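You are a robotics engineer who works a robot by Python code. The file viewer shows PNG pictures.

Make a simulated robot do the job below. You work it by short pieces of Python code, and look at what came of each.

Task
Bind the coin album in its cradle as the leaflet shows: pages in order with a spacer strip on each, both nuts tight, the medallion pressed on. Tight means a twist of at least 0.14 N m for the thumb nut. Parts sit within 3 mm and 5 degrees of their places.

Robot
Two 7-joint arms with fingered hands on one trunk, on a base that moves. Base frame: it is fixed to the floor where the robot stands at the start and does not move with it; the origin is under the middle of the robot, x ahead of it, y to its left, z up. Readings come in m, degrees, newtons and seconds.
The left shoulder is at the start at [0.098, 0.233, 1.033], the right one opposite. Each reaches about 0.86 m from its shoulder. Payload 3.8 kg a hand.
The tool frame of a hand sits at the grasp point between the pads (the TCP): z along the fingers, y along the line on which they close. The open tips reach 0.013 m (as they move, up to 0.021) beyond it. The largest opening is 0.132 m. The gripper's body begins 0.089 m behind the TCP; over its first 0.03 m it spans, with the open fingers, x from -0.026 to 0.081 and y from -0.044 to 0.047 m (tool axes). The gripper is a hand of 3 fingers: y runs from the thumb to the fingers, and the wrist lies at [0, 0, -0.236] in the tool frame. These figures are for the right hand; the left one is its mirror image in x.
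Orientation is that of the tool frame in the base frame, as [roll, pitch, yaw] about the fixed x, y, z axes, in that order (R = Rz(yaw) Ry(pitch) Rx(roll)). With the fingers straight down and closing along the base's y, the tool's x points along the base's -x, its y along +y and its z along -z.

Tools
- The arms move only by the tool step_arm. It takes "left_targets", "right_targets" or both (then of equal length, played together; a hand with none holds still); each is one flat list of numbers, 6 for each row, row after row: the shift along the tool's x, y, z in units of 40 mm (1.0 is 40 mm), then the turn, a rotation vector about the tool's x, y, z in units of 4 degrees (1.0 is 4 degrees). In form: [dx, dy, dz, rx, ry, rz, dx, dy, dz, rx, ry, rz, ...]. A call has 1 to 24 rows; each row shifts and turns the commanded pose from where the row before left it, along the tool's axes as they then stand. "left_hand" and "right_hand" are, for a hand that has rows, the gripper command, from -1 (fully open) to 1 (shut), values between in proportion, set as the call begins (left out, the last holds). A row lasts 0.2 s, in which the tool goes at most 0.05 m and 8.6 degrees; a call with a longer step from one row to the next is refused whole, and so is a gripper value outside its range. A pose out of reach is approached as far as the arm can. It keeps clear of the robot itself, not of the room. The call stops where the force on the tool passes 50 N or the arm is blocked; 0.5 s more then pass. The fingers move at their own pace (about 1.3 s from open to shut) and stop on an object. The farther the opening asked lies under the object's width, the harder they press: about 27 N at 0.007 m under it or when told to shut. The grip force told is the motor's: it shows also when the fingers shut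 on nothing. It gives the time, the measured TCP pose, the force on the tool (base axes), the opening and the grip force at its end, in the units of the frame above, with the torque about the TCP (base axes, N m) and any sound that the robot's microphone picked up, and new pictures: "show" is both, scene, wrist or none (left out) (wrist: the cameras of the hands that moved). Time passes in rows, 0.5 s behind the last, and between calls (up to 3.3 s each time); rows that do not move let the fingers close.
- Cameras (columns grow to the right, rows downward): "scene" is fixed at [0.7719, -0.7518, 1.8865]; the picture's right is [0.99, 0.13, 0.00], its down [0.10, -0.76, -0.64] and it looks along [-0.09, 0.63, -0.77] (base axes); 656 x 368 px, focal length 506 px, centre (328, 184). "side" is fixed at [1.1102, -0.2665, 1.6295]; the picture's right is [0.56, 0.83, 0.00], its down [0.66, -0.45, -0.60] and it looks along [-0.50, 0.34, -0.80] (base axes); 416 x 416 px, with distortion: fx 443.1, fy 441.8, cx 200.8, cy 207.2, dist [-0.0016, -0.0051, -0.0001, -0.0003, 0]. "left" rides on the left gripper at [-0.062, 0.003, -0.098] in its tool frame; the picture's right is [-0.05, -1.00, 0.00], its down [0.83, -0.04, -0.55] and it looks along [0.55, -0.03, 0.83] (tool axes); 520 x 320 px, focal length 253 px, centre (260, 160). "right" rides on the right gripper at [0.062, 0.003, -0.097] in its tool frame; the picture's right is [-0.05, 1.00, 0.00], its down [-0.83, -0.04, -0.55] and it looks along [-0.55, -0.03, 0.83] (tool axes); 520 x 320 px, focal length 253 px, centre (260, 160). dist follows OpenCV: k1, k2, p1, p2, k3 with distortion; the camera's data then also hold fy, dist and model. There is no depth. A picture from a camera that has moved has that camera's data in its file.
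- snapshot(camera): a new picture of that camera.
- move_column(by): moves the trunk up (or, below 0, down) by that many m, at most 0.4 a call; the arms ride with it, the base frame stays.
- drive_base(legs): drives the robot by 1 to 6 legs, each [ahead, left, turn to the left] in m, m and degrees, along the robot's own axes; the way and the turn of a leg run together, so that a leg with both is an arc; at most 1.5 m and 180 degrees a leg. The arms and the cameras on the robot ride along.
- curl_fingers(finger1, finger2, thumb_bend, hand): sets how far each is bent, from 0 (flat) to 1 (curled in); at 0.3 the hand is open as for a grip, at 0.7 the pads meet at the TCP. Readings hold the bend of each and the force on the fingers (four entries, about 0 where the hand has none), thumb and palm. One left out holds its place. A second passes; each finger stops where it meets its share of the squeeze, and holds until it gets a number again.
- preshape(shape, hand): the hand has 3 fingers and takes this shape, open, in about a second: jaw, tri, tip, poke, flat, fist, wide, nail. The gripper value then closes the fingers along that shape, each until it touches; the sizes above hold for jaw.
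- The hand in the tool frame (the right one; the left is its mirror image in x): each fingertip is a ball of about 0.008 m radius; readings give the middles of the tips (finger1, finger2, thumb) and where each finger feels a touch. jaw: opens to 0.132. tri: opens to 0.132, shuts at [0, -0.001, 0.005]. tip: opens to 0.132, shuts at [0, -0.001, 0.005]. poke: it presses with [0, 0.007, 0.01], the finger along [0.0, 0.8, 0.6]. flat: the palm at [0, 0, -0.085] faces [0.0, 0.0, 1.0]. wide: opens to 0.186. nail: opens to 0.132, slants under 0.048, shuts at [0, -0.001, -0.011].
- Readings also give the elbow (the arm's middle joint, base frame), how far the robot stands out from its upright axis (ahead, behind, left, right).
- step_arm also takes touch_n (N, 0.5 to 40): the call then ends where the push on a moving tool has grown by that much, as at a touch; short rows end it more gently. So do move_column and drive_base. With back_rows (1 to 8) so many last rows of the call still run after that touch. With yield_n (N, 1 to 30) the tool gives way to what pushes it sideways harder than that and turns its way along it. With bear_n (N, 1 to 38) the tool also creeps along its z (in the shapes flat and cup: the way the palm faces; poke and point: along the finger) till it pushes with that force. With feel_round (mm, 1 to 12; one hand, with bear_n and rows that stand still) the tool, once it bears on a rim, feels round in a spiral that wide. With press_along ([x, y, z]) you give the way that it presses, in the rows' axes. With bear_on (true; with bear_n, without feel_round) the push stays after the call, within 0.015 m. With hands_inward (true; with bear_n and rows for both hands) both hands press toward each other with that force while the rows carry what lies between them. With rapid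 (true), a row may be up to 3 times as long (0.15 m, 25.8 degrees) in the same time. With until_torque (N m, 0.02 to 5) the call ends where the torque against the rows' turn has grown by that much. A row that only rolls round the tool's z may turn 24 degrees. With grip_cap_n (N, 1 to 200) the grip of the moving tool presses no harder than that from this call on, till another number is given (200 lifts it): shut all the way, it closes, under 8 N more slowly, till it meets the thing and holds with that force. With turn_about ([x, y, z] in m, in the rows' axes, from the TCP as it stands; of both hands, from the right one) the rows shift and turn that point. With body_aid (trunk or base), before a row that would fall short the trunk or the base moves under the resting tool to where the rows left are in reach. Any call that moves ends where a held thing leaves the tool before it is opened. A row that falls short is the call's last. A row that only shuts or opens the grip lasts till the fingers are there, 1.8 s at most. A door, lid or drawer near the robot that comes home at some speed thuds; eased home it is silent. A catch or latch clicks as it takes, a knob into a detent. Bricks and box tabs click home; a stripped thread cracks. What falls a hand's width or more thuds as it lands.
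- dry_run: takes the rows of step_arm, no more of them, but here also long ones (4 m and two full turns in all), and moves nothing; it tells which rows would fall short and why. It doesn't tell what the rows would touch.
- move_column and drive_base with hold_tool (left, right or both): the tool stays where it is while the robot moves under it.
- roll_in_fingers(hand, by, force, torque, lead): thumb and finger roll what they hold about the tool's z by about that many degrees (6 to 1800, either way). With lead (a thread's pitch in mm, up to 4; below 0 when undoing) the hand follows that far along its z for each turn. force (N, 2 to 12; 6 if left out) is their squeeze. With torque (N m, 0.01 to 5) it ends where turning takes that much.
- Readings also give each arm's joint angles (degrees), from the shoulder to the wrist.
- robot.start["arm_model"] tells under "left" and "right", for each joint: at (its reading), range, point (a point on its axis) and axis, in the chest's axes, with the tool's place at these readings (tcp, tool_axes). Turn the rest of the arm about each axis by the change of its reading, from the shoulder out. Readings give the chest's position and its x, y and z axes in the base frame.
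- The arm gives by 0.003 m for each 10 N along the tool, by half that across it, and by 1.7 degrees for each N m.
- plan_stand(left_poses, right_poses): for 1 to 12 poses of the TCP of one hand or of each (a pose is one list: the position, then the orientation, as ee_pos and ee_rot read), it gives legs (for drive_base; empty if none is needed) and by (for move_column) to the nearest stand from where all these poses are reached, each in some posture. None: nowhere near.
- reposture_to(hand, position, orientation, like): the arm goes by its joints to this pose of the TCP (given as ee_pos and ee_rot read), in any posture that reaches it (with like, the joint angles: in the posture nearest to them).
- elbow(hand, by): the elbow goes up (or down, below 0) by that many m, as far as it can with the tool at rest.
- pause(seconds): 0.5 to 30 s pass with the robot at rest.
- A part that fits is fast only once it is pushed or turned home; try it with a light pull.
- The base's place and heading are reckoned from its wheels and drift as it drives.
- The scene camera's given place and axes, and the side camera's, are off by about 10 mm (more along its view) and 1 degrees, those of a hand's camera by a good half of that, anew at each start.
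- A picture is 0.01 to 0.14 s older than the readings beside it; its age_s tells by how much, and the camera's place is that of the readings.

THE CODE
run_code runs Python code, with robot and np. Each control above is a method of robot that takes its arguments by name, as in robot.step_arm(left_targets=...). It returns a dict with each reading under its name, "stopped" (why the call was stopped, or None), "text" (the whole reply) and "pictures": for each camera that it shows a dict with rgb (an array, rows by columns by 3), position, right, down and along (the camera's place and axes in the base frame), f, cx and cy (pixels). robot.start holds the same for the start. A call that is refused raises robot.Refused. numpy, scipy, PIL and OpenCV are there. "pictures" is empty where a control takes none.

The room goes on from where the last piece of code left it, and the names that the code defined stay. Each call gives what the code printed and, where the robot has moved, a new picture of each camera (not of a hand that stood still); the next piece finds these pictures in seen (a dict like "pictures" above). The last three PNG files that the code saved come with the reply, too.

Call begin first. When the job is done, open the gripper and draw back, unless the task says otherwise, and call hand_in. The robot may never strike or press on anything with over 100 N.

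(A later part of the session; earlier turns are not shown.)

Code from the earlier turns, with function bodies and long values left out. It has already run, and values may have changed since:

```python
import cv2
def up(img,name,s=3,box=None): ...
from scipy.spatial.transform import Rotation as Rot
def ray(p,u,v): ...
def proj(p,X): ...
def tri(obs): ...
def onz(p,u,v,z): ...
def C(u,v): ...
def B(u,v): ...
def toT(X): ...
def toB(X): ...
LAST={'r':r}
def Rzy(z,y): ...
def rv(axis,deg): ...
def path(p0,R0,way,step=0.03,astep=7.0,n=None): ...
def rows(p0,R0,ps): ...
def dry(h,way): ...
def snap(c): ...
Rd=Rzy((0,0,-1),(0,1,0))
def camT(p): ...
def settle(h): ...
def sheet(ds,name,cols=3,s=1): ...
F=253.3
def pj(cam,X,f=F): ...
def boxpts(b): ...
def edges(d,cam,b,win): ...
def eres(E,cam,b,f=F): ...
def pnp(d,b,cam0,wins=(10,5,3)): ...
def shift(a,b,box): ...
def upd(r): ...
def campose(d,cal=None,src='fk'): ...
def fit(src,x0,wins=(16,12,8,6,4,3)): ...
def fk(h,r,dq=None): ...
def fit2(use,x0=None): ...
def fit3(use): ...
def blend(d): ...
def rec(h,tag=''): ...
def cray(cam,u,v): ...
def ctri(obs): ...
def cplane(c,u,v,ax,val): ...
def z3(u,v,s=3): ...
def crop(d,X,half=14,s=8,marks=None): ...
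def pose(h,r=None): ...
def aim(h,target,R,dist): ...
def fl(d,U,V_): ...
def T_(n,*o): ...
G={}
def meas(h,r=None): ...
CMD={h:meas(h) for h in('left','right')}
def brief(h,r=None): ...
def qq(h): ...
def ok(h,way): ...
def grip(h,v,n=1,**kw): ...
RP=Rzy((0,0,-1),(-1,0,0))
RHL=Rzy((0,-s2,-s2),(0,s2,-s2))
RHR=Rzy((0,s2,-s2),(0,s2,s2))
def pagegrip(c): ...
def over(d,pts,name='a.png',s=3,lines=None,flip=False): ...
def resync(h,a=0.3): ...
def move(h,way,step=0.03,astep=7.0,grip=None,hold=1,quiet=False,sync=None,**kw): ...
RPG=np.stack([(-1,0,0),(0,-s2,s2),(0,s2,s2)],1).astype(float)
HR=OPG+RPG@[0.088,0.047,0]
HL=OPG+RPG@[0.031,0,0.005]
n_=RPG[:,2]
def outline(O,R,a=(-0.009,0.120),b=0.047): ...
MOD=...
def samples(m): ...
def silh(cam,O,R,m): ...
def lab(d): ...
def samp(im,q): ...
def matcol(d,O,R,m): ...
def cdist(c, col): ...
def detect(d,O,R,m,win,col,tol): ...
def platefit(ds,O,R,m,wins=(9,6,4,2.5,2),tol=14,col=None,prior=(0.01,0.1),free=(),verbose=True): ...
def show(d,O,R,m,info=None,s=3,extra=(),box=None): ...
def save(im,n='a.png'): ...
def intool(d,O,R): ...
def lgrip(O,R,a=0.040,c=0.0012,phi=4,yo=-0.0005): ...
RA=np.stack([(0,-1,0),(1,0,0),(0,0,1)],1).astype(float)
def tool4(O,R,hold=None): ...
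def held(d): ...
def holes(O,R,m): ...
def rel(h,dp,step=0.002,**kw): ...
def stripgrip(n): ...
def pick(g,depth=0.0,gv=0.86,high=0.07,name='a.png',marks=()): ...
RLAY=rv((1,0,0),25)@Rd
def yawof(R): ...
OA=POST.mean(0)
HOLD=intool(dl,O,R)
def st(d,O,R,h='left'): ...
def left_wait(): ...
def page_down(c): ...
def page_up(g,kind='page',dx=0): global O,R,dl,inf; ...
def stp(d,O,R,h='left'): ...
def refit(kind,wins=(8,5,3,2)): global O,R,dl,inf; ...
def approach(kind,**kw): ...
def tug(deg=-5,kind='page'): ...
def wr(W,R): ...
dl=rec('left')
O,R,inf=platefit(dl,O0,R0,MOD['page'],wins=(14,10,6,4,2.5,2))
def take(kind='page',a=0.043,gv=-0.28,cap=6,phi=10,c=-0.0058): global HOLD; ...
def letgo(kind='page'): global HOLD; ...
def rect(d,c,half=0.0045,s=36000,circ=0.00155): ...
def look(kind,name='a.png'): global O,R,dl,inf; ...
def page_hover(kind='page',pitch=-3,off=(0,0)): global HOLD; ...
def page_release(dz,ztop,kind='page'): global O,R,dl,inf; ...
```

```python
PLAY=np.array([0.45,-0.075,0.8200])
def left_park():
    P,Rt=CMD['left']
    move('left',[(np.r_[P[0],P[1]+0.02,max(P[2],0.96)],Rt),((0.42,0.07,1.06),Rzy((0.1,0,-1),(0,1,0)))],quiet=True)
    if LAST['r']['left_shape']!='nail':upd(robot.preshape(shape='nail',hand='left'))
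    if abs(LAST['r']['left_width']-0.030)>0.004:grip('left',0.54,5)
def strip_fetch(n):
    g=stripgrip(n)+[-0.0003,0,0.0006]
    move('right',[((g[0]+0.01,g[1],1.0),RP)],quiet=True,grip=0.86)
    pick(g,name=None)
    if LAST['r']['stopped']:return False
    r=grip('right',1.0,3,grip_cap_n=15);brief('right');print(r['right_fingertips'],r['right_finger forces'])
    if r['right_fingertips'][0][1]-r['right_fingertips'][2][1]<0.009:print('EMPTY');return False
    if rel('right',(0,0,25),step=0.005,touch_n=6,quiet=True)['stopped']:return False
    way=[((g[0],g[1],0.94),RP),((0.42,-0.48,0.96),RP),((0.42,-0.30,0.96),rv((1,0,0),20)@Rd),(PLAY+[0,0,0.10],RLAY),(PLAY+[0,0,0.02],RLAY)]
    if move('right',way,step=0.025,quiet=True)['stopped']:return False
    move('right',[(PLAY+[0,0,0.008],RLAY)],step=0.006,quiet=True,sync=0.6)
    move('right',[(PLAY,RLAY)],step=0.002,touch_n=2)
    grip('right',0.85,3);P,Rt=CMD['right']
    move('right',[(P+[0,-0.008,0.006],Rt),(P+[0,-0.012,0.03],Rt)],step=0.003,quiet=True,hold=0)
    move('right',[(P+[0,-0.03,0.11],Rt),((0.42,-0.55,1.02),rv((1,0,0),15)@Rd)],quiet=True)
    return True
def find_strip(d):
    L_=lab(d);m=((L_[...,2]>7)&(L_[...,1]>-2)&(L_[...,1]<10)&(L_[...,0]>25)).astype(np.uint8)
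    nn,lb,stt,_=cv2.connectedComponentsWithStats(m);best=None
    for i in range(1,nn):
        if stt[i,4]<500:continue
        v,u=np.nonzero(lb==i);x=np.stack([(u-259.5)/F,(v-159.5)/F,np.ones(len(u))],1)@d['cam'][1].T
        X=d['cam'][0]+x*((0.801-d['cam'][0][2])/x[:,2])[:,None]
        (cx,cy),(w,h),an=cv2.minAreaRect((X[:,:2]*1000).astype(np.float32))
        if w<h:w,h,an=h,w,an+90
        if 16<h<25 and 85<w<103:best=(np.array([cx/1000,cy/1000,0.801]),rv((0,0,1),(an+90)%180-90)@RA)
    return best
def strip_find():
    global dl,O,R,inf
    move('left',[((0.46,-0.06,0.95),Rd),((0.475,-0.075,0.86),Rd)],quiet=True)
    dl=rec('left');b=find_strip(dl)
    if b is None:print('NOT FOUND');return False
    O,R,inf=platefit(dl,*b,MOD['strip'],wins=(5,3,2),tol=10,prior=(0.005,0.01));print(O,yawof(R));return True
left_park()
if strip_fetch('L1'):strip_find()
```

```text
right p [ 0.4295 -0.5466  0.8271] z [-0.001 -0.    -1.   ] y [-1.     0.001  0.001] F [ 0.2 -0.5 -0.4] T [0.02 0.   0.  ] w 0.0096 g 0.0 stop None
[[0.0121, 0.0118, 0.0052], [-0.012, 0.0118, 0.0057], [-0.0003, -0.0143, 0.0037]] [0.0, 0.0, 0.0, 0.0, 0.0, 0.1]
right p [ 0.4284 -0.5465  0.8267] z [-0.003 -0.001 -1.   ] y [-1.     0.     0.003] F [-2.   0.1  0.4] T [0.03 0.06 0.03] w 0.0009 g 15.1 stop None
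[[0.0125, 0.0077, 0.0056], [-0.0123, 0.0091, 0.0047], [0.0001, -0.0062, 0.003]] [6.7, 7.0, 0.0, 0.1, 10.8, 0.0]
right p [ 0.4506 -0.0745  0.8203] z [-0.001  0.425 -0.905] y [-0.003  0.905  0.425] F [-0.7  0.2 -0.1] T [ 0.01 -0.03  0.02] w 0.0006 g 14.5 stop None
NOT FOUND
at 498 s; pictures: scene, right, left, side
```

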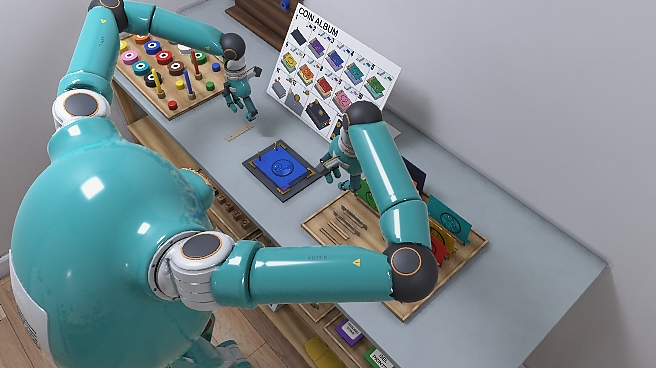

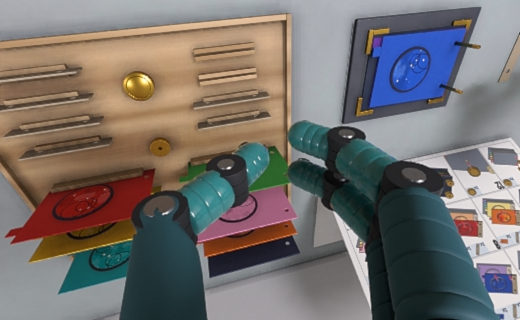

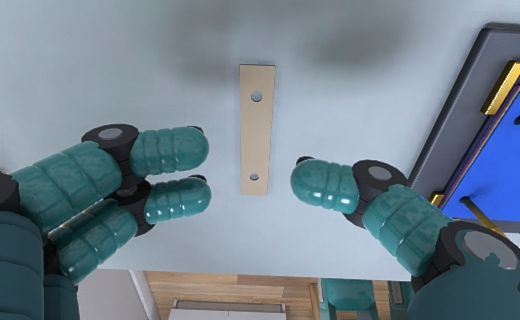

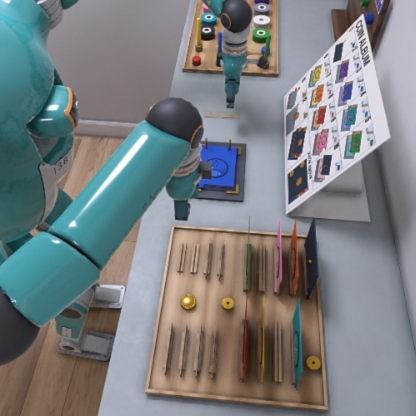

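```python
print(lab(dl)[130,257],lab(dl)[180,257],lab(dl)[130,290])
def find_strip(d):
    L_=lab(d);m=((L_[...,2]>2)&(L_[...,1]>-2)&(L_[...,1]<12)&(L_[...,0]>25)).astype(np.uint8)
    nn,lb,stt,_=cv2.connectedComponentsWithStats(m);best=None
    for i in range(1,nn):
        if stt[i,4]<500:continue
        v,u=np.nonzero(lb==i);x=np.stack([(u-259.5)/F,(v-159.5)/F,np.ones(len(u))],1)@d['cam'][1].T
        X=d['cam'][0]+x*((0.801-d['cam'][0][2])/x[:,2])[:,None]
        (cx,cy),(w,h),an=cv2.minAreaRect((X[:,:2]*1000).astype(np.float32))
        if w<h:w,h,an=h,w,an+90
        if 16<h<25 and 85<w<103:best=(np.array([cx/1000,cy/1000,0.801]),rv((0,0,1),(an+90)%180-90)@RA)
    return best
OS=np.array([-0.0009,0.0011,0])
def strip_take():
    global dl,O,R,inf,HOLD
    for zz in (0.83,0.812):
        Rn=rv((0,0,1),yawof(R))@Rd
        move('left',[(np.r_[O[0],O[1]+0.0005,zz],Rn)],step=0.008,quiet=True)
        dl=rec('left');O,R,inf=platefit(dl,O,R,MOD['strip'],wins=(6,3,2),tol=10,prior=(0.02,0.02),verbose=False)
        if not(inf['n'][1]>45 and inf['n'][0]>10):print('LOST',inf['n']);return False
    Rn=rv((0,0,1),yawof(R))@Rd;dp=O-dl['Pb'];P=CMD['left'][0]
    move('left',[(np.r_[P[0]+dp[0],P[1]+dp[1]+0.0005,0.801],Rn)],step=0.003,touch_n=3,quiet=True)
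    upd(robot.step_arm(left_targets=[0]*6*6,bear_n=3))
    r=upd(robot.step_arm(left_targets=[0]*6*5,bear_n=3,left_hand=1.0,grip_cap_n=5));brief('left')
    CMD['left']=meas('left');r=rel('left',(0,0,24),step=0.008,quiet=True);print(r.get('left_touch'),r['left_finger forces'],r['left_width'])
    dl=rec('left');O,R,inf=platefit(dl,dl['Pb']+dl['Rb']@[0,-0.001,-0.0044],R,MOD['strip'],wins=(8,6,3,2),tol=10,prior=(0.02,0.03))
    HOLD=intool(dl,O,R);print('hold',HOLD[0])
    return inf['n'][1]>35 and abs(HOLD[0][2]+0.0044)<0.002 and 0.010<r['left_width']<0.016 and r['left_finger forces'][4]>3
def strip_hover():
    global HOLD
    Pc,Rc=CMD['left']
    move('left',[(np.r_[Pc[:2],0.885],Rc),tool4(OA+OS+[0,0,0.035],RA),tool4(OA+OS+[0,0,0.014],RA)],step=0.015,quiet=True)
    move('left',[tool4(OA+OS+[0,0,0.009],RA)],step=0.004,quiet=True,sync=0.5)
    move('left',[tool4(OA+OS+[0,0,0.0035],RA)],step=0.003,quiet=True,sync=0)
    return look('strip')
b=find_strip(dl);O,R,inf=platefit(dl,*b,MOD['strip'],wins=(5,3,2),tol=10,prior=(0.005,0.01));print(O,yawof(R))
if strip_take():strip_hover()
```

```text
[64.032   1.3438  6.9375] [68.1152  1.2969  5.6719] [71.5454 -1.5156 -9.7344]
fit med 0.12 inliers [16, 60, 20, 20] of 116 dO [ 0.  -0.2  0.7] dR [ 0.4 -0.   0.1] {}
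[ 0.4513 -0.076   0.8017] 0.9577305249745471
left p [ 0.4503 -0.0761  0.7968] z [ 0.     0.001 -1.   ] y [-0.018  1.     0.001] F [0.1 0.5 4. ] T [-0.04 -0.   -0.02] w 0.0141 g 4.9 stop None
[[-0.0111, 0.008, -0.0044], [0.0126, 0.008, -0.0042], [-0.0011, -0.0128, -0.0035]] [2.4, 2.1, 0.1, 0.1, 4.3, 0.0] 0.0129
fit med 0.13 inliers [16, 45, 20, 18] of 105 dO [0.6 0.9 0. ] dR [ 0.2  1.1 -0.4] {}
hold [-0.0009 -0.0016 -0.0044]
in tool [-1.1 -1.4 -4.7] rot vs hold [0.5 0.3 0. ] w 0.0128 ff [3.0, 2.1, 0.0, 0.0, 5.0, 0.0]
  n [16, 43, 15, 11] 0.16 part-posts mm [0.  1.7 4.3] rot [-0.5  0.3  0.2]
at 511 s; pictures: scene, left, side, a.png
```

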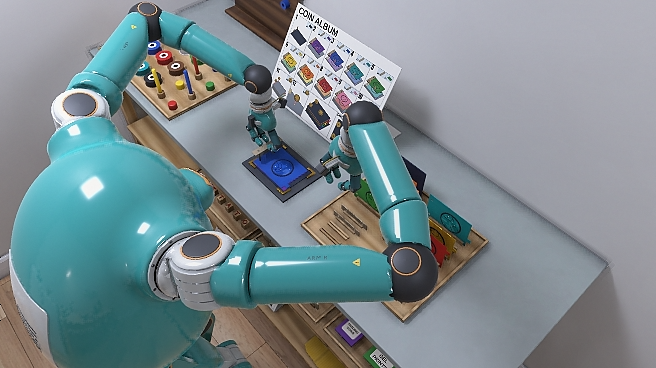

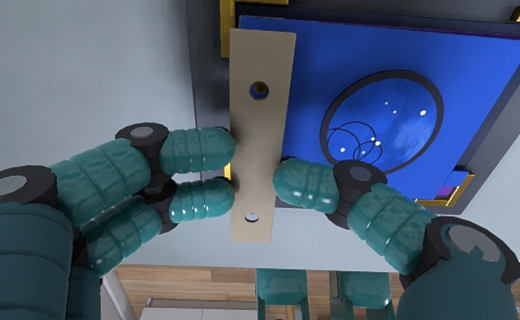

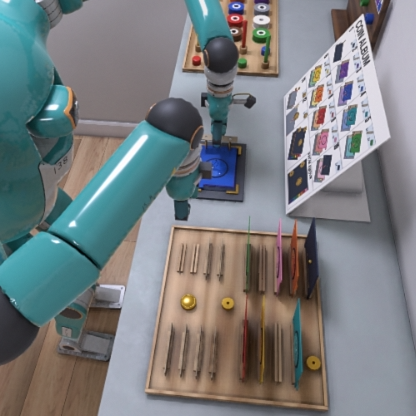

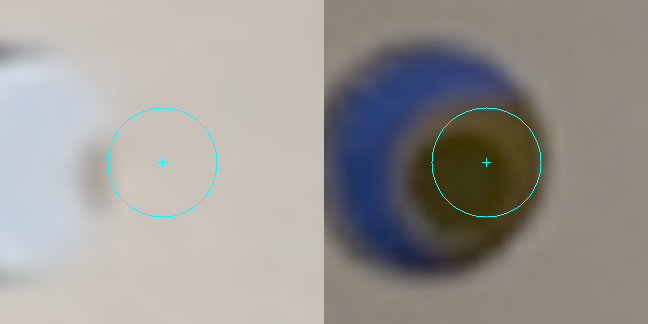

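```python
def strip_insert(dx,dy,k):
    global dl,O,R,inf
    zt=0.8125+0.004*(k-1)+0.002
    rel('left',(dx,dy,-1.5),quiet=True,hold=0)
    r=rel('left',(0,0,-6.5),step=0.0015,touch_n=2.5,quiet=True)
    look('strip');o=intool(dl,O,R)
    if r['stopped'] or (O-OA)[2]>-0.0018 or np.linalg.norm(o[0]-HOLD[0])>0.0012 or np.degrees(Rot.from_matrix(o[1]@HOLD[1].T).magnitude())>2.5:print('CHECK');return False
    return strip_finish(k)
def strip_finish(k):
    global dl,O,R,inf
    zt=0.8125+0.004*(k-1)+0.002
    dz=(O[2]-(zt+0.0035))*1000
    if dz>0.5:rel('left',(0,0,-dz),step=0.004,touch_n=2.5)
    grip('left',0.54,3);P,Rt=CMD['left']
    move('left',[(np.r_[P[:2],0.865],Rt)],step=0.008,quiet=True)
    dl=rec('left');O,R,inf=platefit(dl,np.r_[OA[:2]+OS[:2],zt],RA,MOD['strip'],wins=(8,5,3,2),tol=10,prior=(0.02,0.02));print('lies at',O,'expected',zt,np.degrees(Rot.from_matrix(R@RA.T).as_rotvec()).round(1));return True
strip_insert(-0.65,-0.45,2)
```

```text
in tool [-1.1 -1.4 -5.2] rot vs hold [ 0.1 -1.   0.1] w 0.0132 ff [3.2, 2.3, 0.0, 0.0, 5.0, 0.1]
  n [16, 42, 14, 8] 0.14 part-posts mm [-1.1  0.4 -4.8] rot [-0.1 -1.1  0.1]
left p [ 0.4505 -0.2224  0.8393] z [-0.006 -0.017 -1.   ] y [-0.009  1.    -0.017] F [-0.2  0.1  0.2] T [-0.02 -0.   -0.01] w 0.014 g 4.4 stop stopped in row 3 (left hand): the force on the tool changed by as much as was asked; the commanded pose now lies on the row's line, as far along as the tool got
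fit med 0.16 inliers [14, 60, 16, 14] of 106 dO [-0.3 -0.1  1.8] dR [1.8 0.1 0.6] {}
lies at [ 0.4518 -0.2224  0.8203] expected 0.8185 [ 0.1 -1.8  0.6]
at 517 s; pictures: scene, left, side, a.png
```

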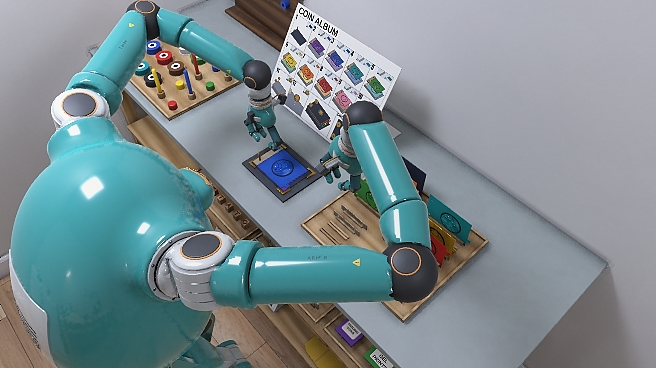

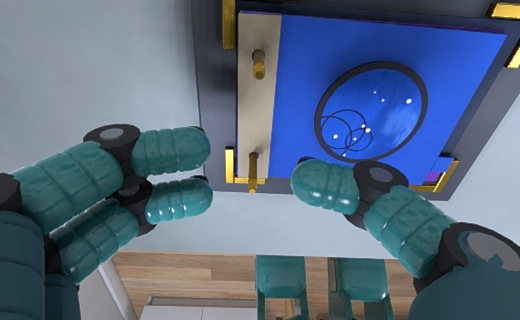

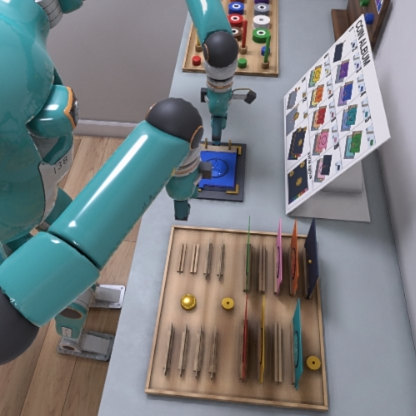

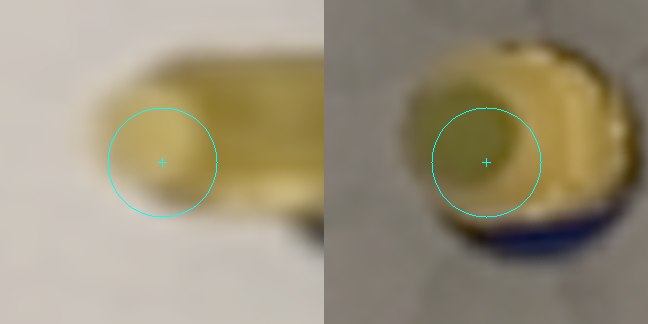

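```python
left_wait()
g=pagegrip('teal');o,t=ok('right',[((0.46,-0.63,1.03),RP),(g+[0,0,0.07],RP),(g,RP),(g+[0,0,0.14],RP)]);print(t)
if o:
    d,g=page_down('teal')
    if not LAST['r']['stopped'] and page_up(g,dx=-0.4):save(show(dl,O,R,inf['m'],s=1),'b.png')
```

```text
right hand would fall short: row 4 (row 4: joint 7 at its end (1 is at the shoulder); short by 0.005 m and 0.0 degrees; another posture of the arm reaches the last pose; with body_aid the robot looks for a place from which the rows are in reach)
at 522 s; pictures: scene, left, side
```

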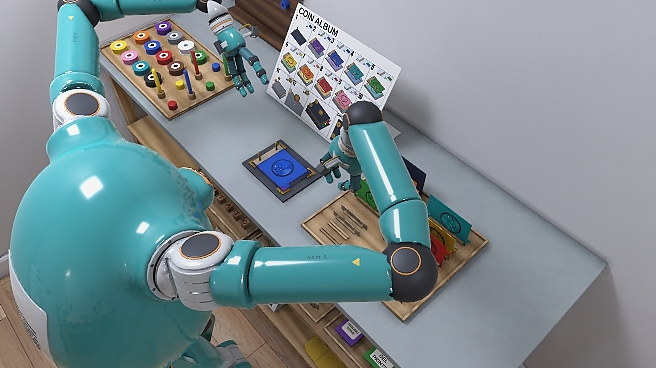

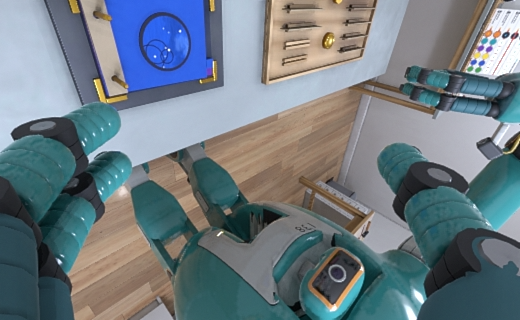

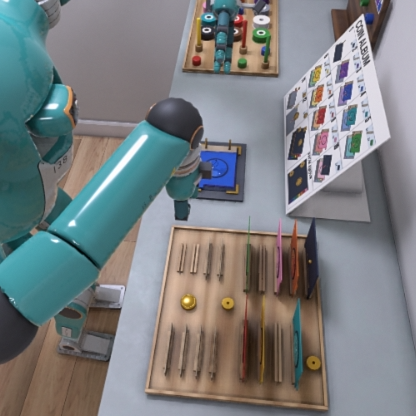

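```python
def page_up(g,kind='page',dx=0,lean=0):
    global dl,O,R,inf
    if dx:rel('right',(dx,0,0),quiet=True)
    r=grip('right',1.0,3,grip_cap_n=20);brief('right');print(r['right_fingertips'],r['right_finger forces'])
    if r['right_fingertips'][0][1]-r['right_fingertips'][2][1]<0.009:print('EMPTY');return False
    r=rel('right',(0,0,25),step=0.005,touch_n=8,quiet=True)
    if r['stopped']:return False
    P=CMD['right'][0]
    if move('right',[((P[0]-lean,P[1],0.96),RP),((P[0]-lean,P[1],1.035),RP)],step=0.015,quiet=True,hold=0)['stopped']:return False
    if move('right',[((0.48,(P[1]-0.45)/2,1.06),rv((0,0,1),60)@Rd),((0.43,-0.47,1.05),rv((1,0,0),20)@Rd),(HR,RHR)],step=0.02,astep=5,quiet=True)['stopped']:return False
    move('left',[(HL+0.055*n_,RHL)],quiet=True)
    Pr,Rr=meas('right');R0=Rr@RHR.T@RPG@rv((1,0,0),4);O0=Pr-R0@[0.088,MOD[kind]['b'],0]
    dl=rec('left');O,R,inf=platefit(dl,O0,R0,MOD[kind],wins=(12,9,6,4,2.5,2))
    print('in right tool',Rr.T@(O+R@[0.088,MOD[kind]['b'],0]-Pr))
    return inf['med']<0.25 and min(inf['n'][:2])>30
o,t=ok('right',[((0.46,-0.63,1.03),RP),(g+[0,0,0.05],RP),(g,RP),(g+[0,0,0.025],RP),(g+[-0.022,0,0.06],RP),(g+[-0.022,0,0.135],RP)]);print(t)
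if o:
    d,g=page_down('teal');qq('right')
    if not LAST['r']['stopped']:
        print(page_up(g,dx=-0.4,lean=0.022));save(show(dl,O,R,inf['m'],s=1),'b.png')
```

```text
every row is in reach
right p [ 0.6346 -0.7582  0.8991] z [ 0.002  0.    -1.   ] y [-1.    -0.    -0.002] F [-0.2 -0.1  0.3] T [-0.02 -0.01 -0.02] w 0.0106 g 0.1 stop None
[[0.0117, 0.0129, 0.0052], [-0.0117, 0.013, 0.0055], [-0.0002, -0.0141, 0.0045]] [0.1, 0.0, 0.0, 0.0, 0.1, 0.0]
    q [90.8, 51.6, -63.2, 43.1, 84.6, -90.0, -170.0] elbow [ 0.336 -0.782  1.138]
right p [ 0.6342 -0.7589  0.8992] z [ 0.002 -0.    -1.   ] y [-1.     0.001 -0.002] F [-1.4  0.6  0. ] T [ 0.    0.03 -0.01] w 0.0 g 20.2 stop None
[[0.0114, 0.0061, 0.0048], [-0.0122, 0.0058, 0.004], [0.0007, -0.0071, 0.0032]] [9.1, 8.1, 0.0, 0.0, 17.1, 0.0]
fit med 0.12 inliers [47, 57, 20, 20] of 145 dO [0.4 2.8 1.2] dR [ 0.9  1.5 -0.3] {}
in right tool [ 0.0006 -0.0001 -0.0023]
True
at 544 s; pictures: scene, right, left, side, a.png, b.png
```

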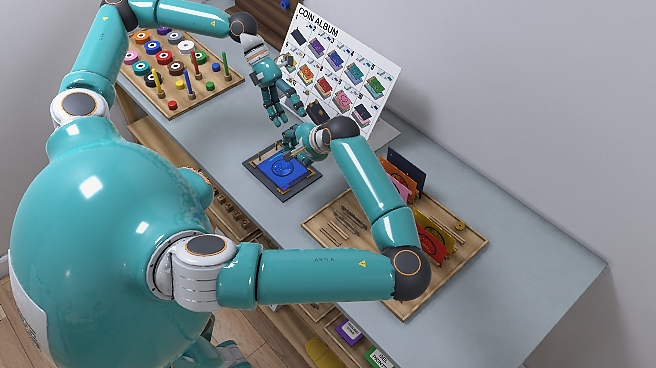

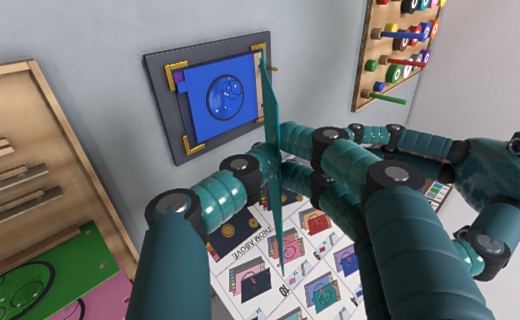

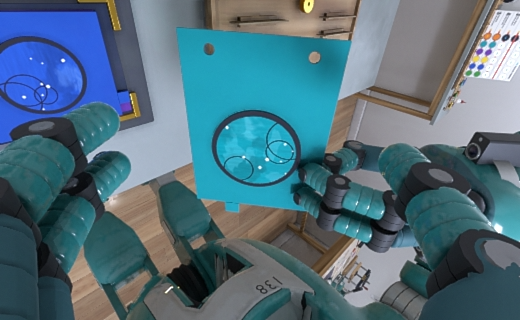

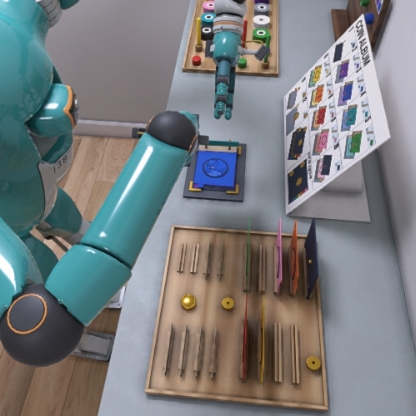

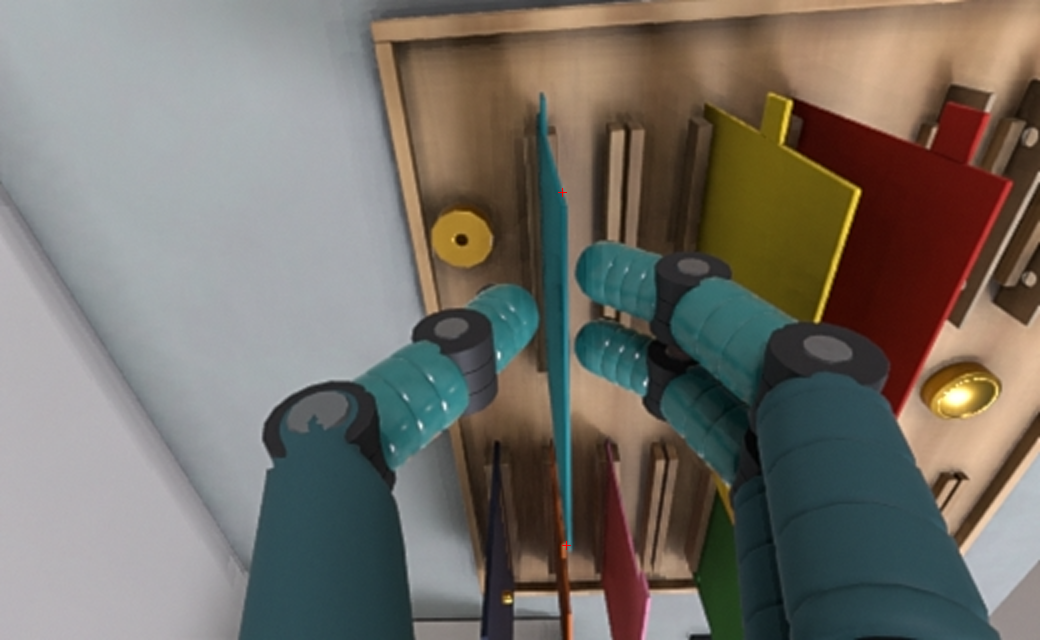

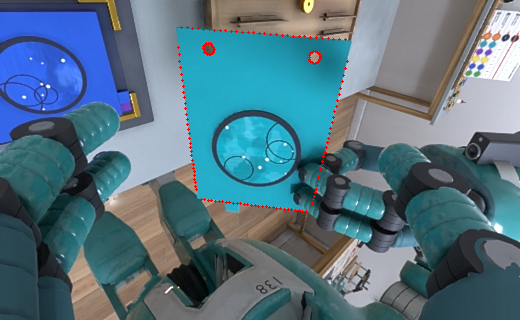

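```python
def right_away():move('right',[((0.42,-0.62,1.05),rv((1,0,0),15)@Rd)],quiet=True)
def untilt():move('left',[tool4(np.array([0.49,-0.30,0.96]),rv((0,0,1),-90)@RA)],step=0.012,astep=4,quiet=True,hold=0)
def page_hover(kind='page',pitch=-3,off=(-0.3,-0.1)):
    global HOLD
    Rp=rv((1,0,0),pitch)@RA;Oh=OA+[off[0]/1000,off[1]/1000,0]
    move('left',[tool4(Oh+[0,0,0.06],Rp),tool4(Oh+[0,0,0.018],Rp)],step=0.012,astep=4,quiet=True)
    look(kind,None);HOLD=intool(dl,O,R)
    move('left',[tool4(Oh+[0,0,0.010],Rp)],step=0.004,quiet=True,sync=0.5)
    move('left',[tool4(Oh+[0,0,0.0038],Rp)],step=0.003,quiet=True,sync=0)
    return look(kind)
if take(a=0.042) and letgo():
    right_away();untilt();page_hover(pitch=-5)
```

```text
t 544.9 in tool [-43.1  -3.5  15. ] [ 9.8 -0.1 -0. ] w 0.1109 ff [0.1, 0.0, 0.0, 0.0, 0.0, 0.0] touch None
t 546.3 in tool [-42.3  -0.4  -6.4] [ 9.8 -0.1 -0.1] w 0.1109 ff [0.1, 0.0, 0.1, 0.0, 0.0, 0.1] touch None
t 547.7 in tool [-41.9   0.2  -8.4] [ 9.6 -1.2 -0.4] w 0.0881 ff [2.9, 3.0, 0.0, 0.1, 6.0, 0.0] touch [[-0.0123, 0.0469, -0.0001], [0.0113, 0.0464, 0.0013], [0.0003, -0.0476, -0.0159]]
t 548.9 in tool [-41.9   0.1  -8.6] [ 9.5 -1.3 -0.4] w 0.0878 ff [3.0, 3.0, 0.1, 0.1, 6.0, 0.0] touch [[-0.0119, 0.0467, -0.0008], [0.0104, 0.0467, 0.001], [0.0004, -0.048, -0.0162]]
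GOOD
t 551.1 in tool [-41.9   0.2  -9.1] [10.2 -1.2 -0.4] w 0.0877 ff [2.9, 2.9, 0.0, 0.0, 5.7, 0.0] touch [[-0.0117, 0.0464, -0.001], [0.011, 0.0468, 0.0007], [-0.0004, -0.0477, -0.0169]]
t 552.9 in tool [-41.9   0.2  -9.1] [10.3 -1.2 -0.4] w 0.0877 ff [3.0, 2.9, 0.0, 0.1, 5.8, 0.1] touch [[-0.0119, 0.0468, -0.0004], [0.0112, 0.0465, 0.0011], [0.0003, -0.0479, -0.0171]]
in tool [-41.8   0.4  -9.5] rot vs hold [-0.  -0.5 -0.2] w 0.0877 ff [2.9, 2.8, 0.0, 0.1, 5.7, 0.0]
  n [50, 56, 19, 20] 0.13 part-posts mm [-0.3 -1.8 20.3] rot [-4.2  0.1  0.1]
in tool [-41.8   0.4  -9.6] rot vs hold [-0.1 -0.1 -0. ] w 0.0877 ff [3.0, 3.0, 0.0, 0.0, 5.8, 0.1]
  n [50, 56, 10, 20] 0.15 part-posts mm [-1.3 -0.3  3. ] rot [-5.1 -0.4  0.1]
at 568 s; pictures: scene, right, left, side, a.png
```

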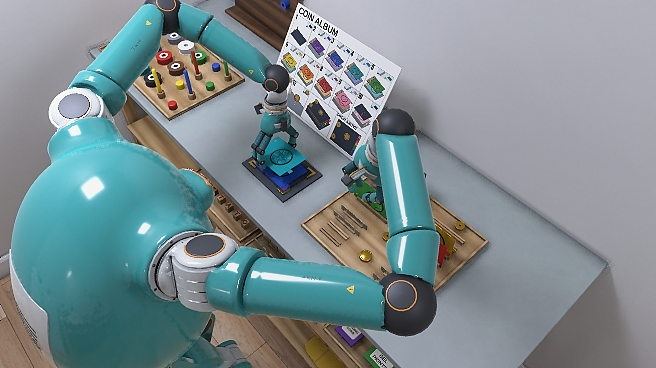

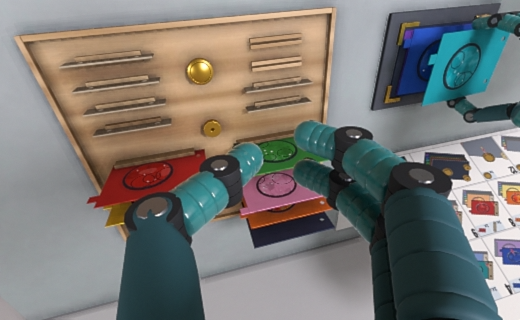

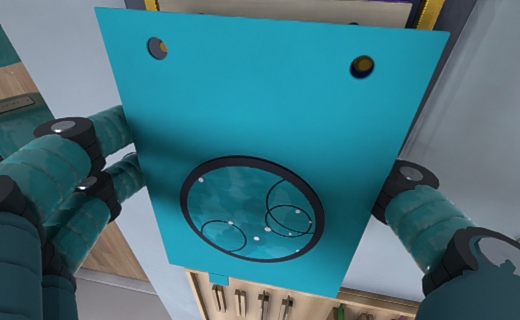

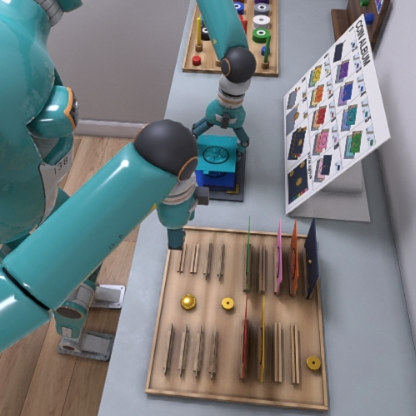

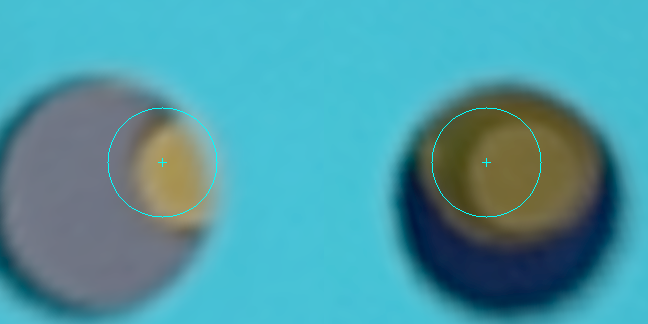

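```python
def page_in(dx,dy,dz=4.2,kind='page'):
    rel('left',(dx,dy,-1.2),quiet=True,hold=0);rel('left',(0,0,-dz),step=0.0012,quiet=True);look(kind)
    o=intool(dl,O,R);return (O-OA)[2]<-0.001 and np.linalg.norm(o[0]-HOLD[0])<0.0012
if page_in(0.9,-0.3):page_release(1000*(O[2]-0.8432),0.821)
```

```text
in tool [-41.8   0.4  -9.6] rot vs hold [ 0. -0. -0.] w 0.0877 ff [2.9, 2.8, 0.0, 0.0, 5.8, 0.1]
  n [50, 56, 15, 20] 0.13 part-posts mm [ 0.4 -1.  -2.5] rot [-5.1 -0.5  0.1]
in tool [-41.8   0.4  -9.6] rot vs hold [ 0. -0. -0.] w 0.0877 ff [3.0, 2.9, 0.0, 0.1, 5.6, 0.0]
  n [47, 56, 11, 12] 0.14 part-posts mm [ 0.1 -0.8 -6.9] rot [-5.  -0.4  0. ]
left p [ 0.4517 -0.2676  0.8399] z [-0.171 -0.116 -0.978] y [-0.985  0.027  0.169] F [-0.8  0.2  0.6] T [ 0.02  0.03 -0.01] w 0.1129 g 0.0 stop None
fit med 0.15 inliers [59, 57, 14, 13] of 149 dO [ 0.5  0.4 -0.4] dR [ 0.1  0.7 -0.6] {}
lies at [ 0.4532 -0.2242  0.8206] [ 0.7 -0.1 -0.6]
at 575 s; pictures: scene, left, side, a.png
```

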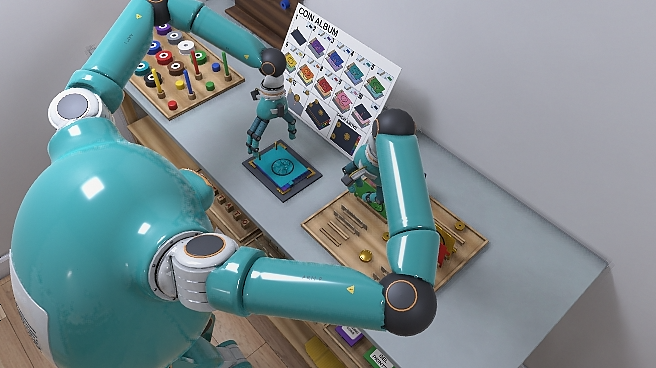

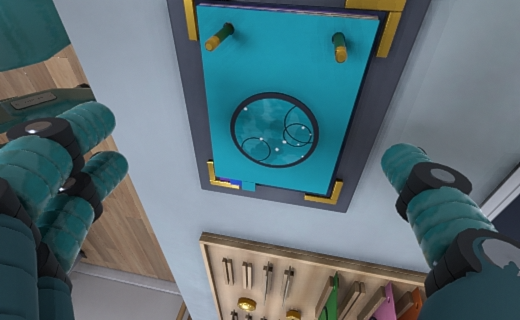

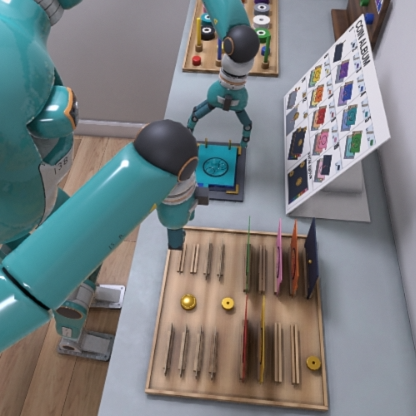

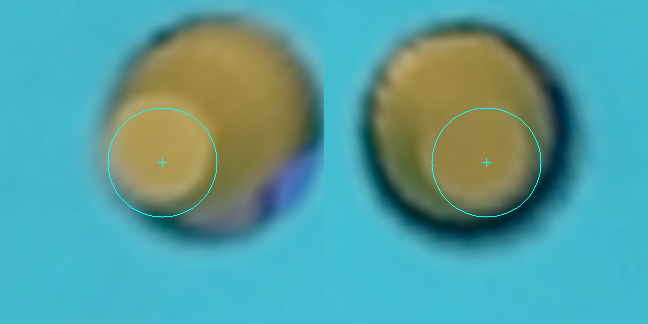

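```python
def stripgrip(n):
    g=(G[n+'l']+G[n+'r'])/2;g[2]=0.8266;g[0]-=0.0007;return g
def strip_all(n):
    left_park()
    return strip_fetch(n) and strip_find() and strip_take() and bool(strip_hover())
strip_all('L2')
```

```text
right p [ 0.4552 -0.5451  0.8281] z [ 0.     0.002 -1.   ] y [-1.     0.004 -0.   ] F [ 0.2 -0.3  0.3] T [-0.01 -0.03  0.  ] w 0.0098 g 0.1 stop None
[[0.012, 0.012, 0.0048], [-0.012, 0.0135, 0.0052], [0.0001, -0.0142, 0.0036]] [0.0, 0.0, 0.1, 0.0, 0.0, 0.0]
right p [ 0.4552 -0.5451  0.8282] z [ 0.     0.002 -1.   ] y [-1.     0.002 -0.   ] F [0.5 0.2 0.4] T [-0.02  0.02 -0.01] w 0.0 g 15.1 stop None
[[0.0123, 0.0067, 0.0056], [-0.0121, 0.0071, 0.005], [0.0001, -0.0077, 0.0034]] [5.9, 7.0, 0.0, 0.1, 13.0, 0.0]
right p [ 0.4504 -0.0743  0.821 ] z [ 0.004  0.424 -0.906] y [-0.004  0.906  0.424] F [0.6 0.1 0.5] T [0.04 0.01 0.02] w 0.0 g 15.0 stop stopped in row 5 (right hand): the force on the tool changed by as much as was asked; the commanded pose now lies on the row's line, as far along as the tool got
fit med 0.12 inliers [16, 60, 20, 20] of 116 dO [-0.1  0.4  2. ] dR [ 0.6  0.  -0.1] {}
[ 0.4501 -0.078   0.803 ] -1.4804604294076307
left p [ 0.4505 -0.0782  0.7966] z [ 0.003 -0.003 -1.   ] y [ 0.024  1.    -0.003] F [-0.8 -0.4  4.2] T [ 0.02 -0.01 -0.01] w 0.014 g 4.9 stop None
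[[-0.0089, 0.0078, -0.0034], [0.0145, 0.0075, -0.004], [-0.0034, -0.0121, -0.0036]] [2.1, 2.0, 0.0, 0.0, 4.2, 0.1] 0.0137
fit med 0.12 inliers [16, 45, 20, 20] of 106 dO [ 1.  -0.1  0.6] dR [ 0.1  0.6 -0.7] {}
hold [ 0.0001 -0.002  -0.005 ]
in tool [-0.1 -1.9 -5. ] rot vs hold [ 0.2 -1.3 -0.2] w 0.0128 ff [1.9, 1.8, 0.1, 0.1, 3.5, 0.0]
  n [16, 44, 17, 18] 0.15 part-posts mm [-1.9  1.3  3.2] rot [-0.1 -1.1  0.1]
at 626 s; pictures: scene, right, left, side, a.png
```

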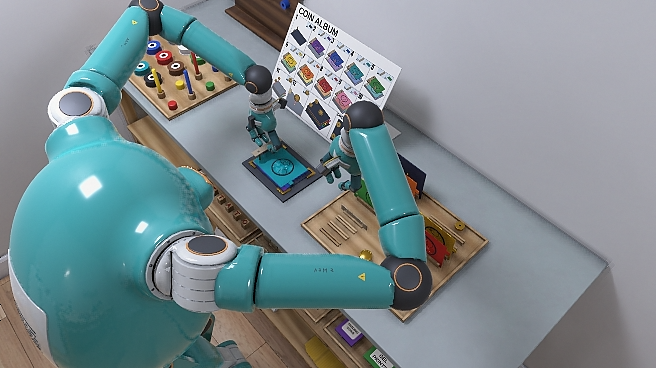

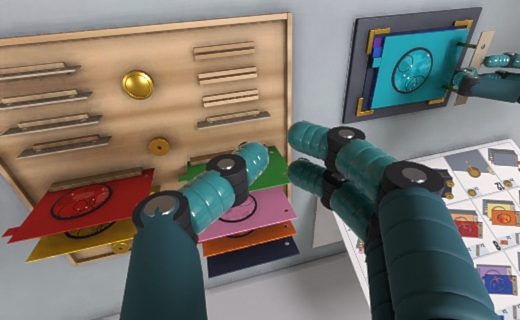

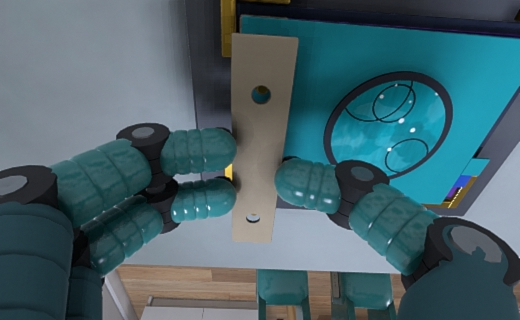

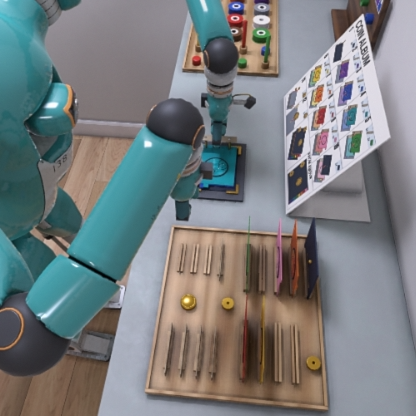

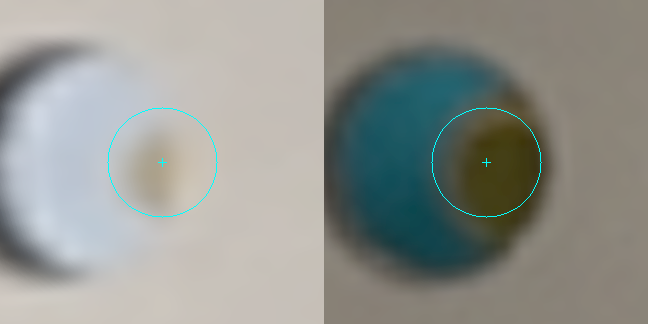

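```python
print(strip_insert(0.65,-0.25,3))
```

```text
in tool [-0.1 -1.9 -5.2] rot vs hold [ 0.2 -1.4 -0.2] w 0.0128 ff [1.9, 1.8, 0.0, 0.0, 3.5, 0.0]
  n [16, 43, 15, 10] 0.16 part-posts mm [-0.2  1.7 -4.6] rot [-0.1 -1.2  0.1]
left p [ 0.4525 -0.2206  0.8201] z [-0.001 -0.013 -1.   ] y [-0.014  1.    -0.013] F [0. 0. 0.] T [ 0.01 -0.01  0.01] w 0.0128 g 5.5 stop None
fit med 0.13 inliers [12, 58, 15, 14] of 107 dO [0.3 0.4 1.8] dR [ 2.5  0.  -0. ] {}
lies at [ 0.4524 -0.223   0.8243] expected 0.8225 [ 0.  -2.5 -0. ]
True
at 633 s; pictures: scene, left, side, a.png
```

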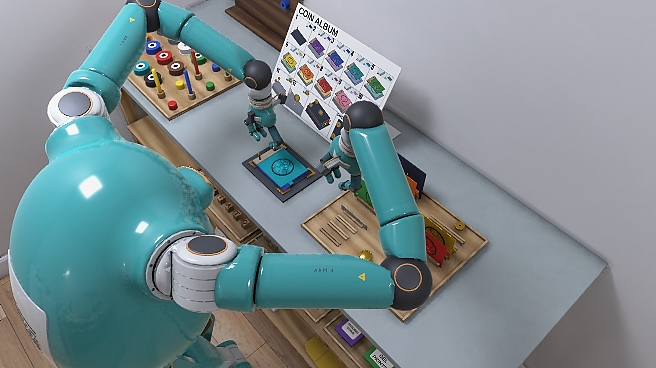

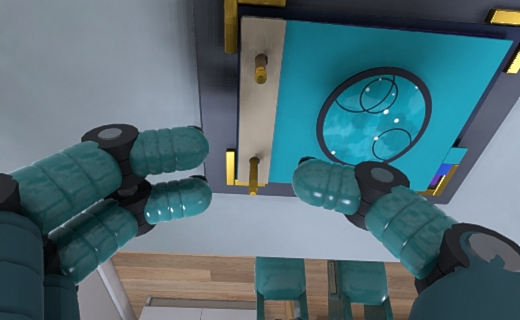

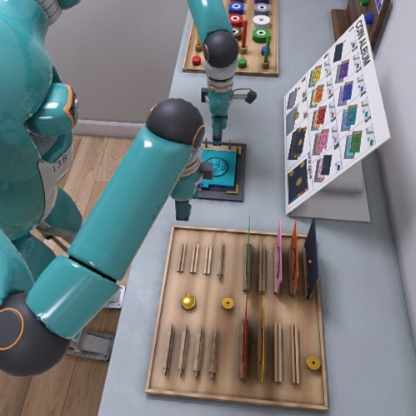

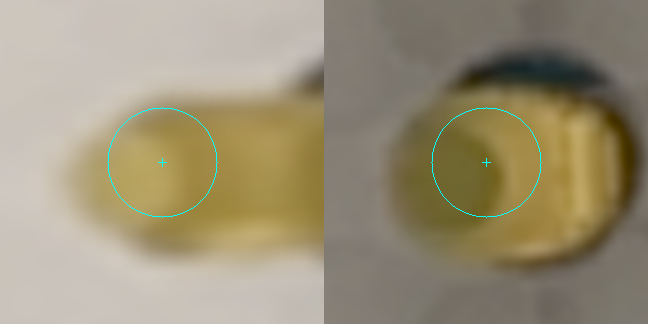

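```python
left_wait()
def page_down(c,dx=0):
    g=pagegrip(c)+[dx,0,0]
    move('right',[((0.46,(g[1]-0.5)/2,1.03),RP)],quiet=True)
    return pick(g,name=None),g
d,g=page_down('green' if 'greenL' in G else 'g',dx=-0.0005) if 'greenL' in G else (G.update(greenL=G['gTL'],greenR=G['gTR']) or page_down('green',dx=-0.0008))
if not LAST['r']['stopped'] and page_up(g) and take(a=0.042) and letgo():
    right_away();untilt();page_hover(pitch=-9)
```

```text
right p [ 0.5386 -0.588   0.9015] z [ 0.     0.008 -1.   ] y [-1.    -0.001 -0.   ] F [ 0.4 -0.8  0.3] T [ 0.    0.   -0.03] w 0.0099 g 0.0 stop None
[[0.0122, 0.012, 0.005], [-0.0124, 0.0128, 0.0053], [-0.0001, -0.0135, 0.0047]] [0.0, 0.0, 0.0, 0.0, 0.0, 0.1]
right p [ 0.5384 -0.5882  0.9016] z [-0.     0.008 -1.   ] y [-1.    -0.001  0.   ] F [-0.9  0.5  0. ] T [-0.    0.02  0.02] w 0.0 g 19.6 stop None
[[0.0116, 0.0068, 0.0047], [-0.012, 0.0077, 0.0047], [-0.0001, -0.0061, 0.0022]] [8.9, 9.5, 0.1, 0.0, 18.3, 0.0]
fit med 0.09 inliers [49, 54, 20, 20] of 143 dO [-0.3 -1.1 -1.4] dR [ 0.5 -0.1  1. ] {}
in right tool [-0.0011 -0.0008 -0.0004]
t 658.6 in tool [-42.   -4.2  11.9] [ 9.9  0.1 -0.1] w 0.1104 ff [0.0, 0.0, 0.1, 0.0, 0.1, 0.1] touch None
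t 659.8 in tool [-40.4  -1.7  -4.9] [ 9.9  0.2 -0. ] w 0.1104 ff [0.0, 0.0, 0.0, 0.0, 0.0, 0.0] touch None
t 660.3 in tool [-42.5  -0.9  -5.4] [ 9.9  0.2 -0.1] w 0.1104 ff [0.0, 0.0, 0.0, 0.1, 0.0, 0.0] touch None
t 661.9 in tool [-42.6  -1.5  -7.1] [ 9.9 -0.6  0.2] w 0.0872 ff [2.9, 3.3, 0.0, 0.0, 6.0, 0.0] touch [[-0.0121, 0.0452, 0.001], [0.0113, 0.0455, 0.0018], [-0.0005, -0.0479, -0.0149]]
t 663.1 in tool [-42.6  -1.5  -7.1] [ 9.8 -0.6  0.2] w 0.0874 ff [3.0, 3.3, 0.0, 0.0, 6.0, 0.1] touch [[-0.0118, 0.0464, 0.0015], [0.0118, 0.0469, 0.0021], [0.0003, -0.0492, -0.0153]]
GOOD
t 665.5 in tool [-42.6  -1.6  -7.2] [10.2 -0.3  0.2] w 0.0873 ff [3.0, 3.2, 0.1, 0.0, 6.1, 0.0] touch [[-0.0127, 0.0462, 0.0012], [0.0122, 0.046, 0.0011], [0.0005, -0.0493, -0.0163]]
t 667.3 in tool [-42.6  -1.5  -7.2] [10.2 -0.3  0.2] w 0.0873 ff [2.9, 3.2, 0.0, 0.0, 6.3, 0.1] touch [[-0.0125, 0.0461, 0.0009], [0.012, 0.0464, 0.0013], [0.0, -0.0489, -0.0158]]
in tool [-42.6  -1.4  -7.6] rot vs hold [-0.1 -0.4 -0.2] w 0.0869 ff [2.8, 3.2, 0.1, 0.1, 6.1, 0.1]
  n [51, 54, 12, 20] 0.19 part-posts mm [ 0.9  0.9 16.2] rot [-8.7  0.2 -0.1]
in tool [-42.6  -1.4  -7.6] rot vs hold [-0.  0.  0.] w 0.0869 ff [2.8, 3.2, 0.0, 0.0, 6.0, 0.0]
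  n [51, 55, 12, 20] 0.16 part-posts mm [-0.4 -0.7  3.9] rot [-9.1 -0.1 -0.2]
at 682 s; pictures: scene, right, left, side, a.png
```

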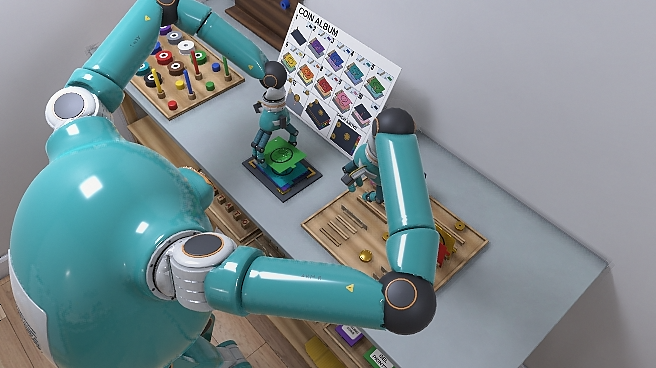

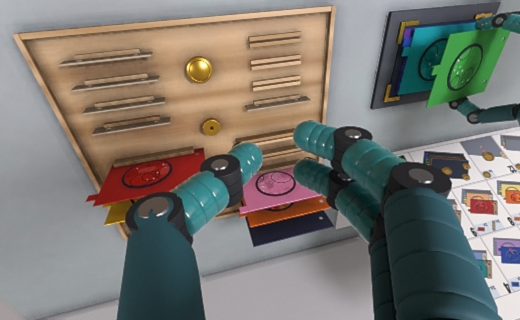

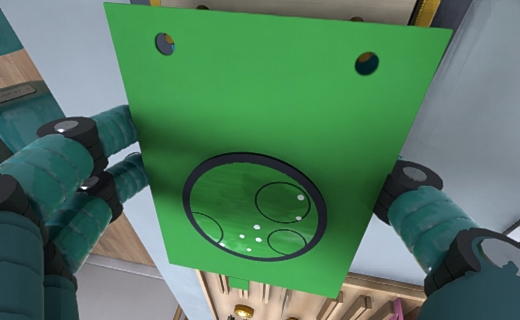

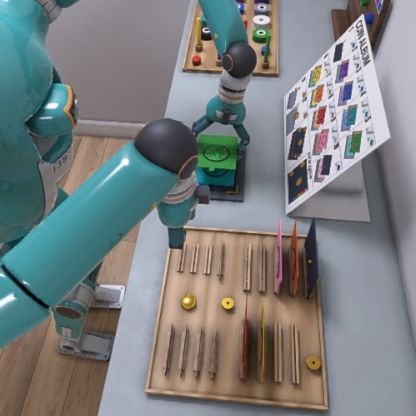

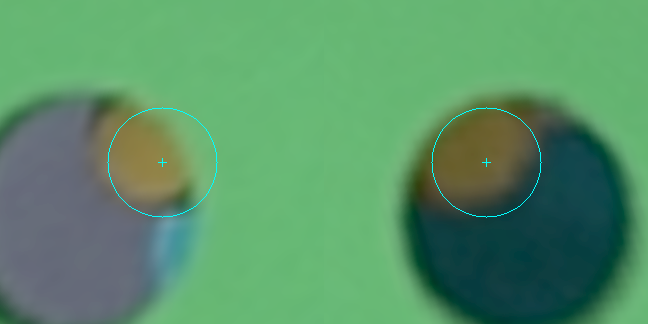

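```python
if page_in(-0.35,0.5,5):page_release(1000*(O[2]-0.8437),0.825)
```

```text
in tool [-42.6  -1.5  -7.6] rot vs hold [-0.1 -0.   0. ] w 0.0869 ff [2.9, 3.2, 0.0, 0.0, 6.1, 0.0]
  n [51, 55, 10, 13] 0.19 part-posts mm [-0.7 -0.3 -2.3] rot [-9.  -0.  -0.2]
in tool [-42.3  -1.1  -9.1] rot vs hold [-0.1 -1.8 -0.4] w 0.0869 ff [2.6, 3.3, 0.0, 0.1, 6.0, 0.1]
  n [51, 57, 11, 11] 0.11 part-posts mm [-0.6  0.3 -5.5] rot [-7.1  0.  -0.1]
left p [ 0.4498 -0.2664  0.8437] z [-0.172 -0.166 -0.971] y [-0.985  0.03   0.17 ] F [ 0.1  1.1 -0.7] T [-0.01 -0.02  0.02] w 0.1132 g 0.0 stop None
fit med 0.17 inliers [60, 41, 12, 11] of 135 dO [-0.8 -0.5 -1.1] dR [-0.1  0.5 -0.6] {}
lies at [ 0.4523 -0.223   0.8239] [ 0.5  0.1 -0.6]
at 689 s; pictures: scene, left, side, a.png
```

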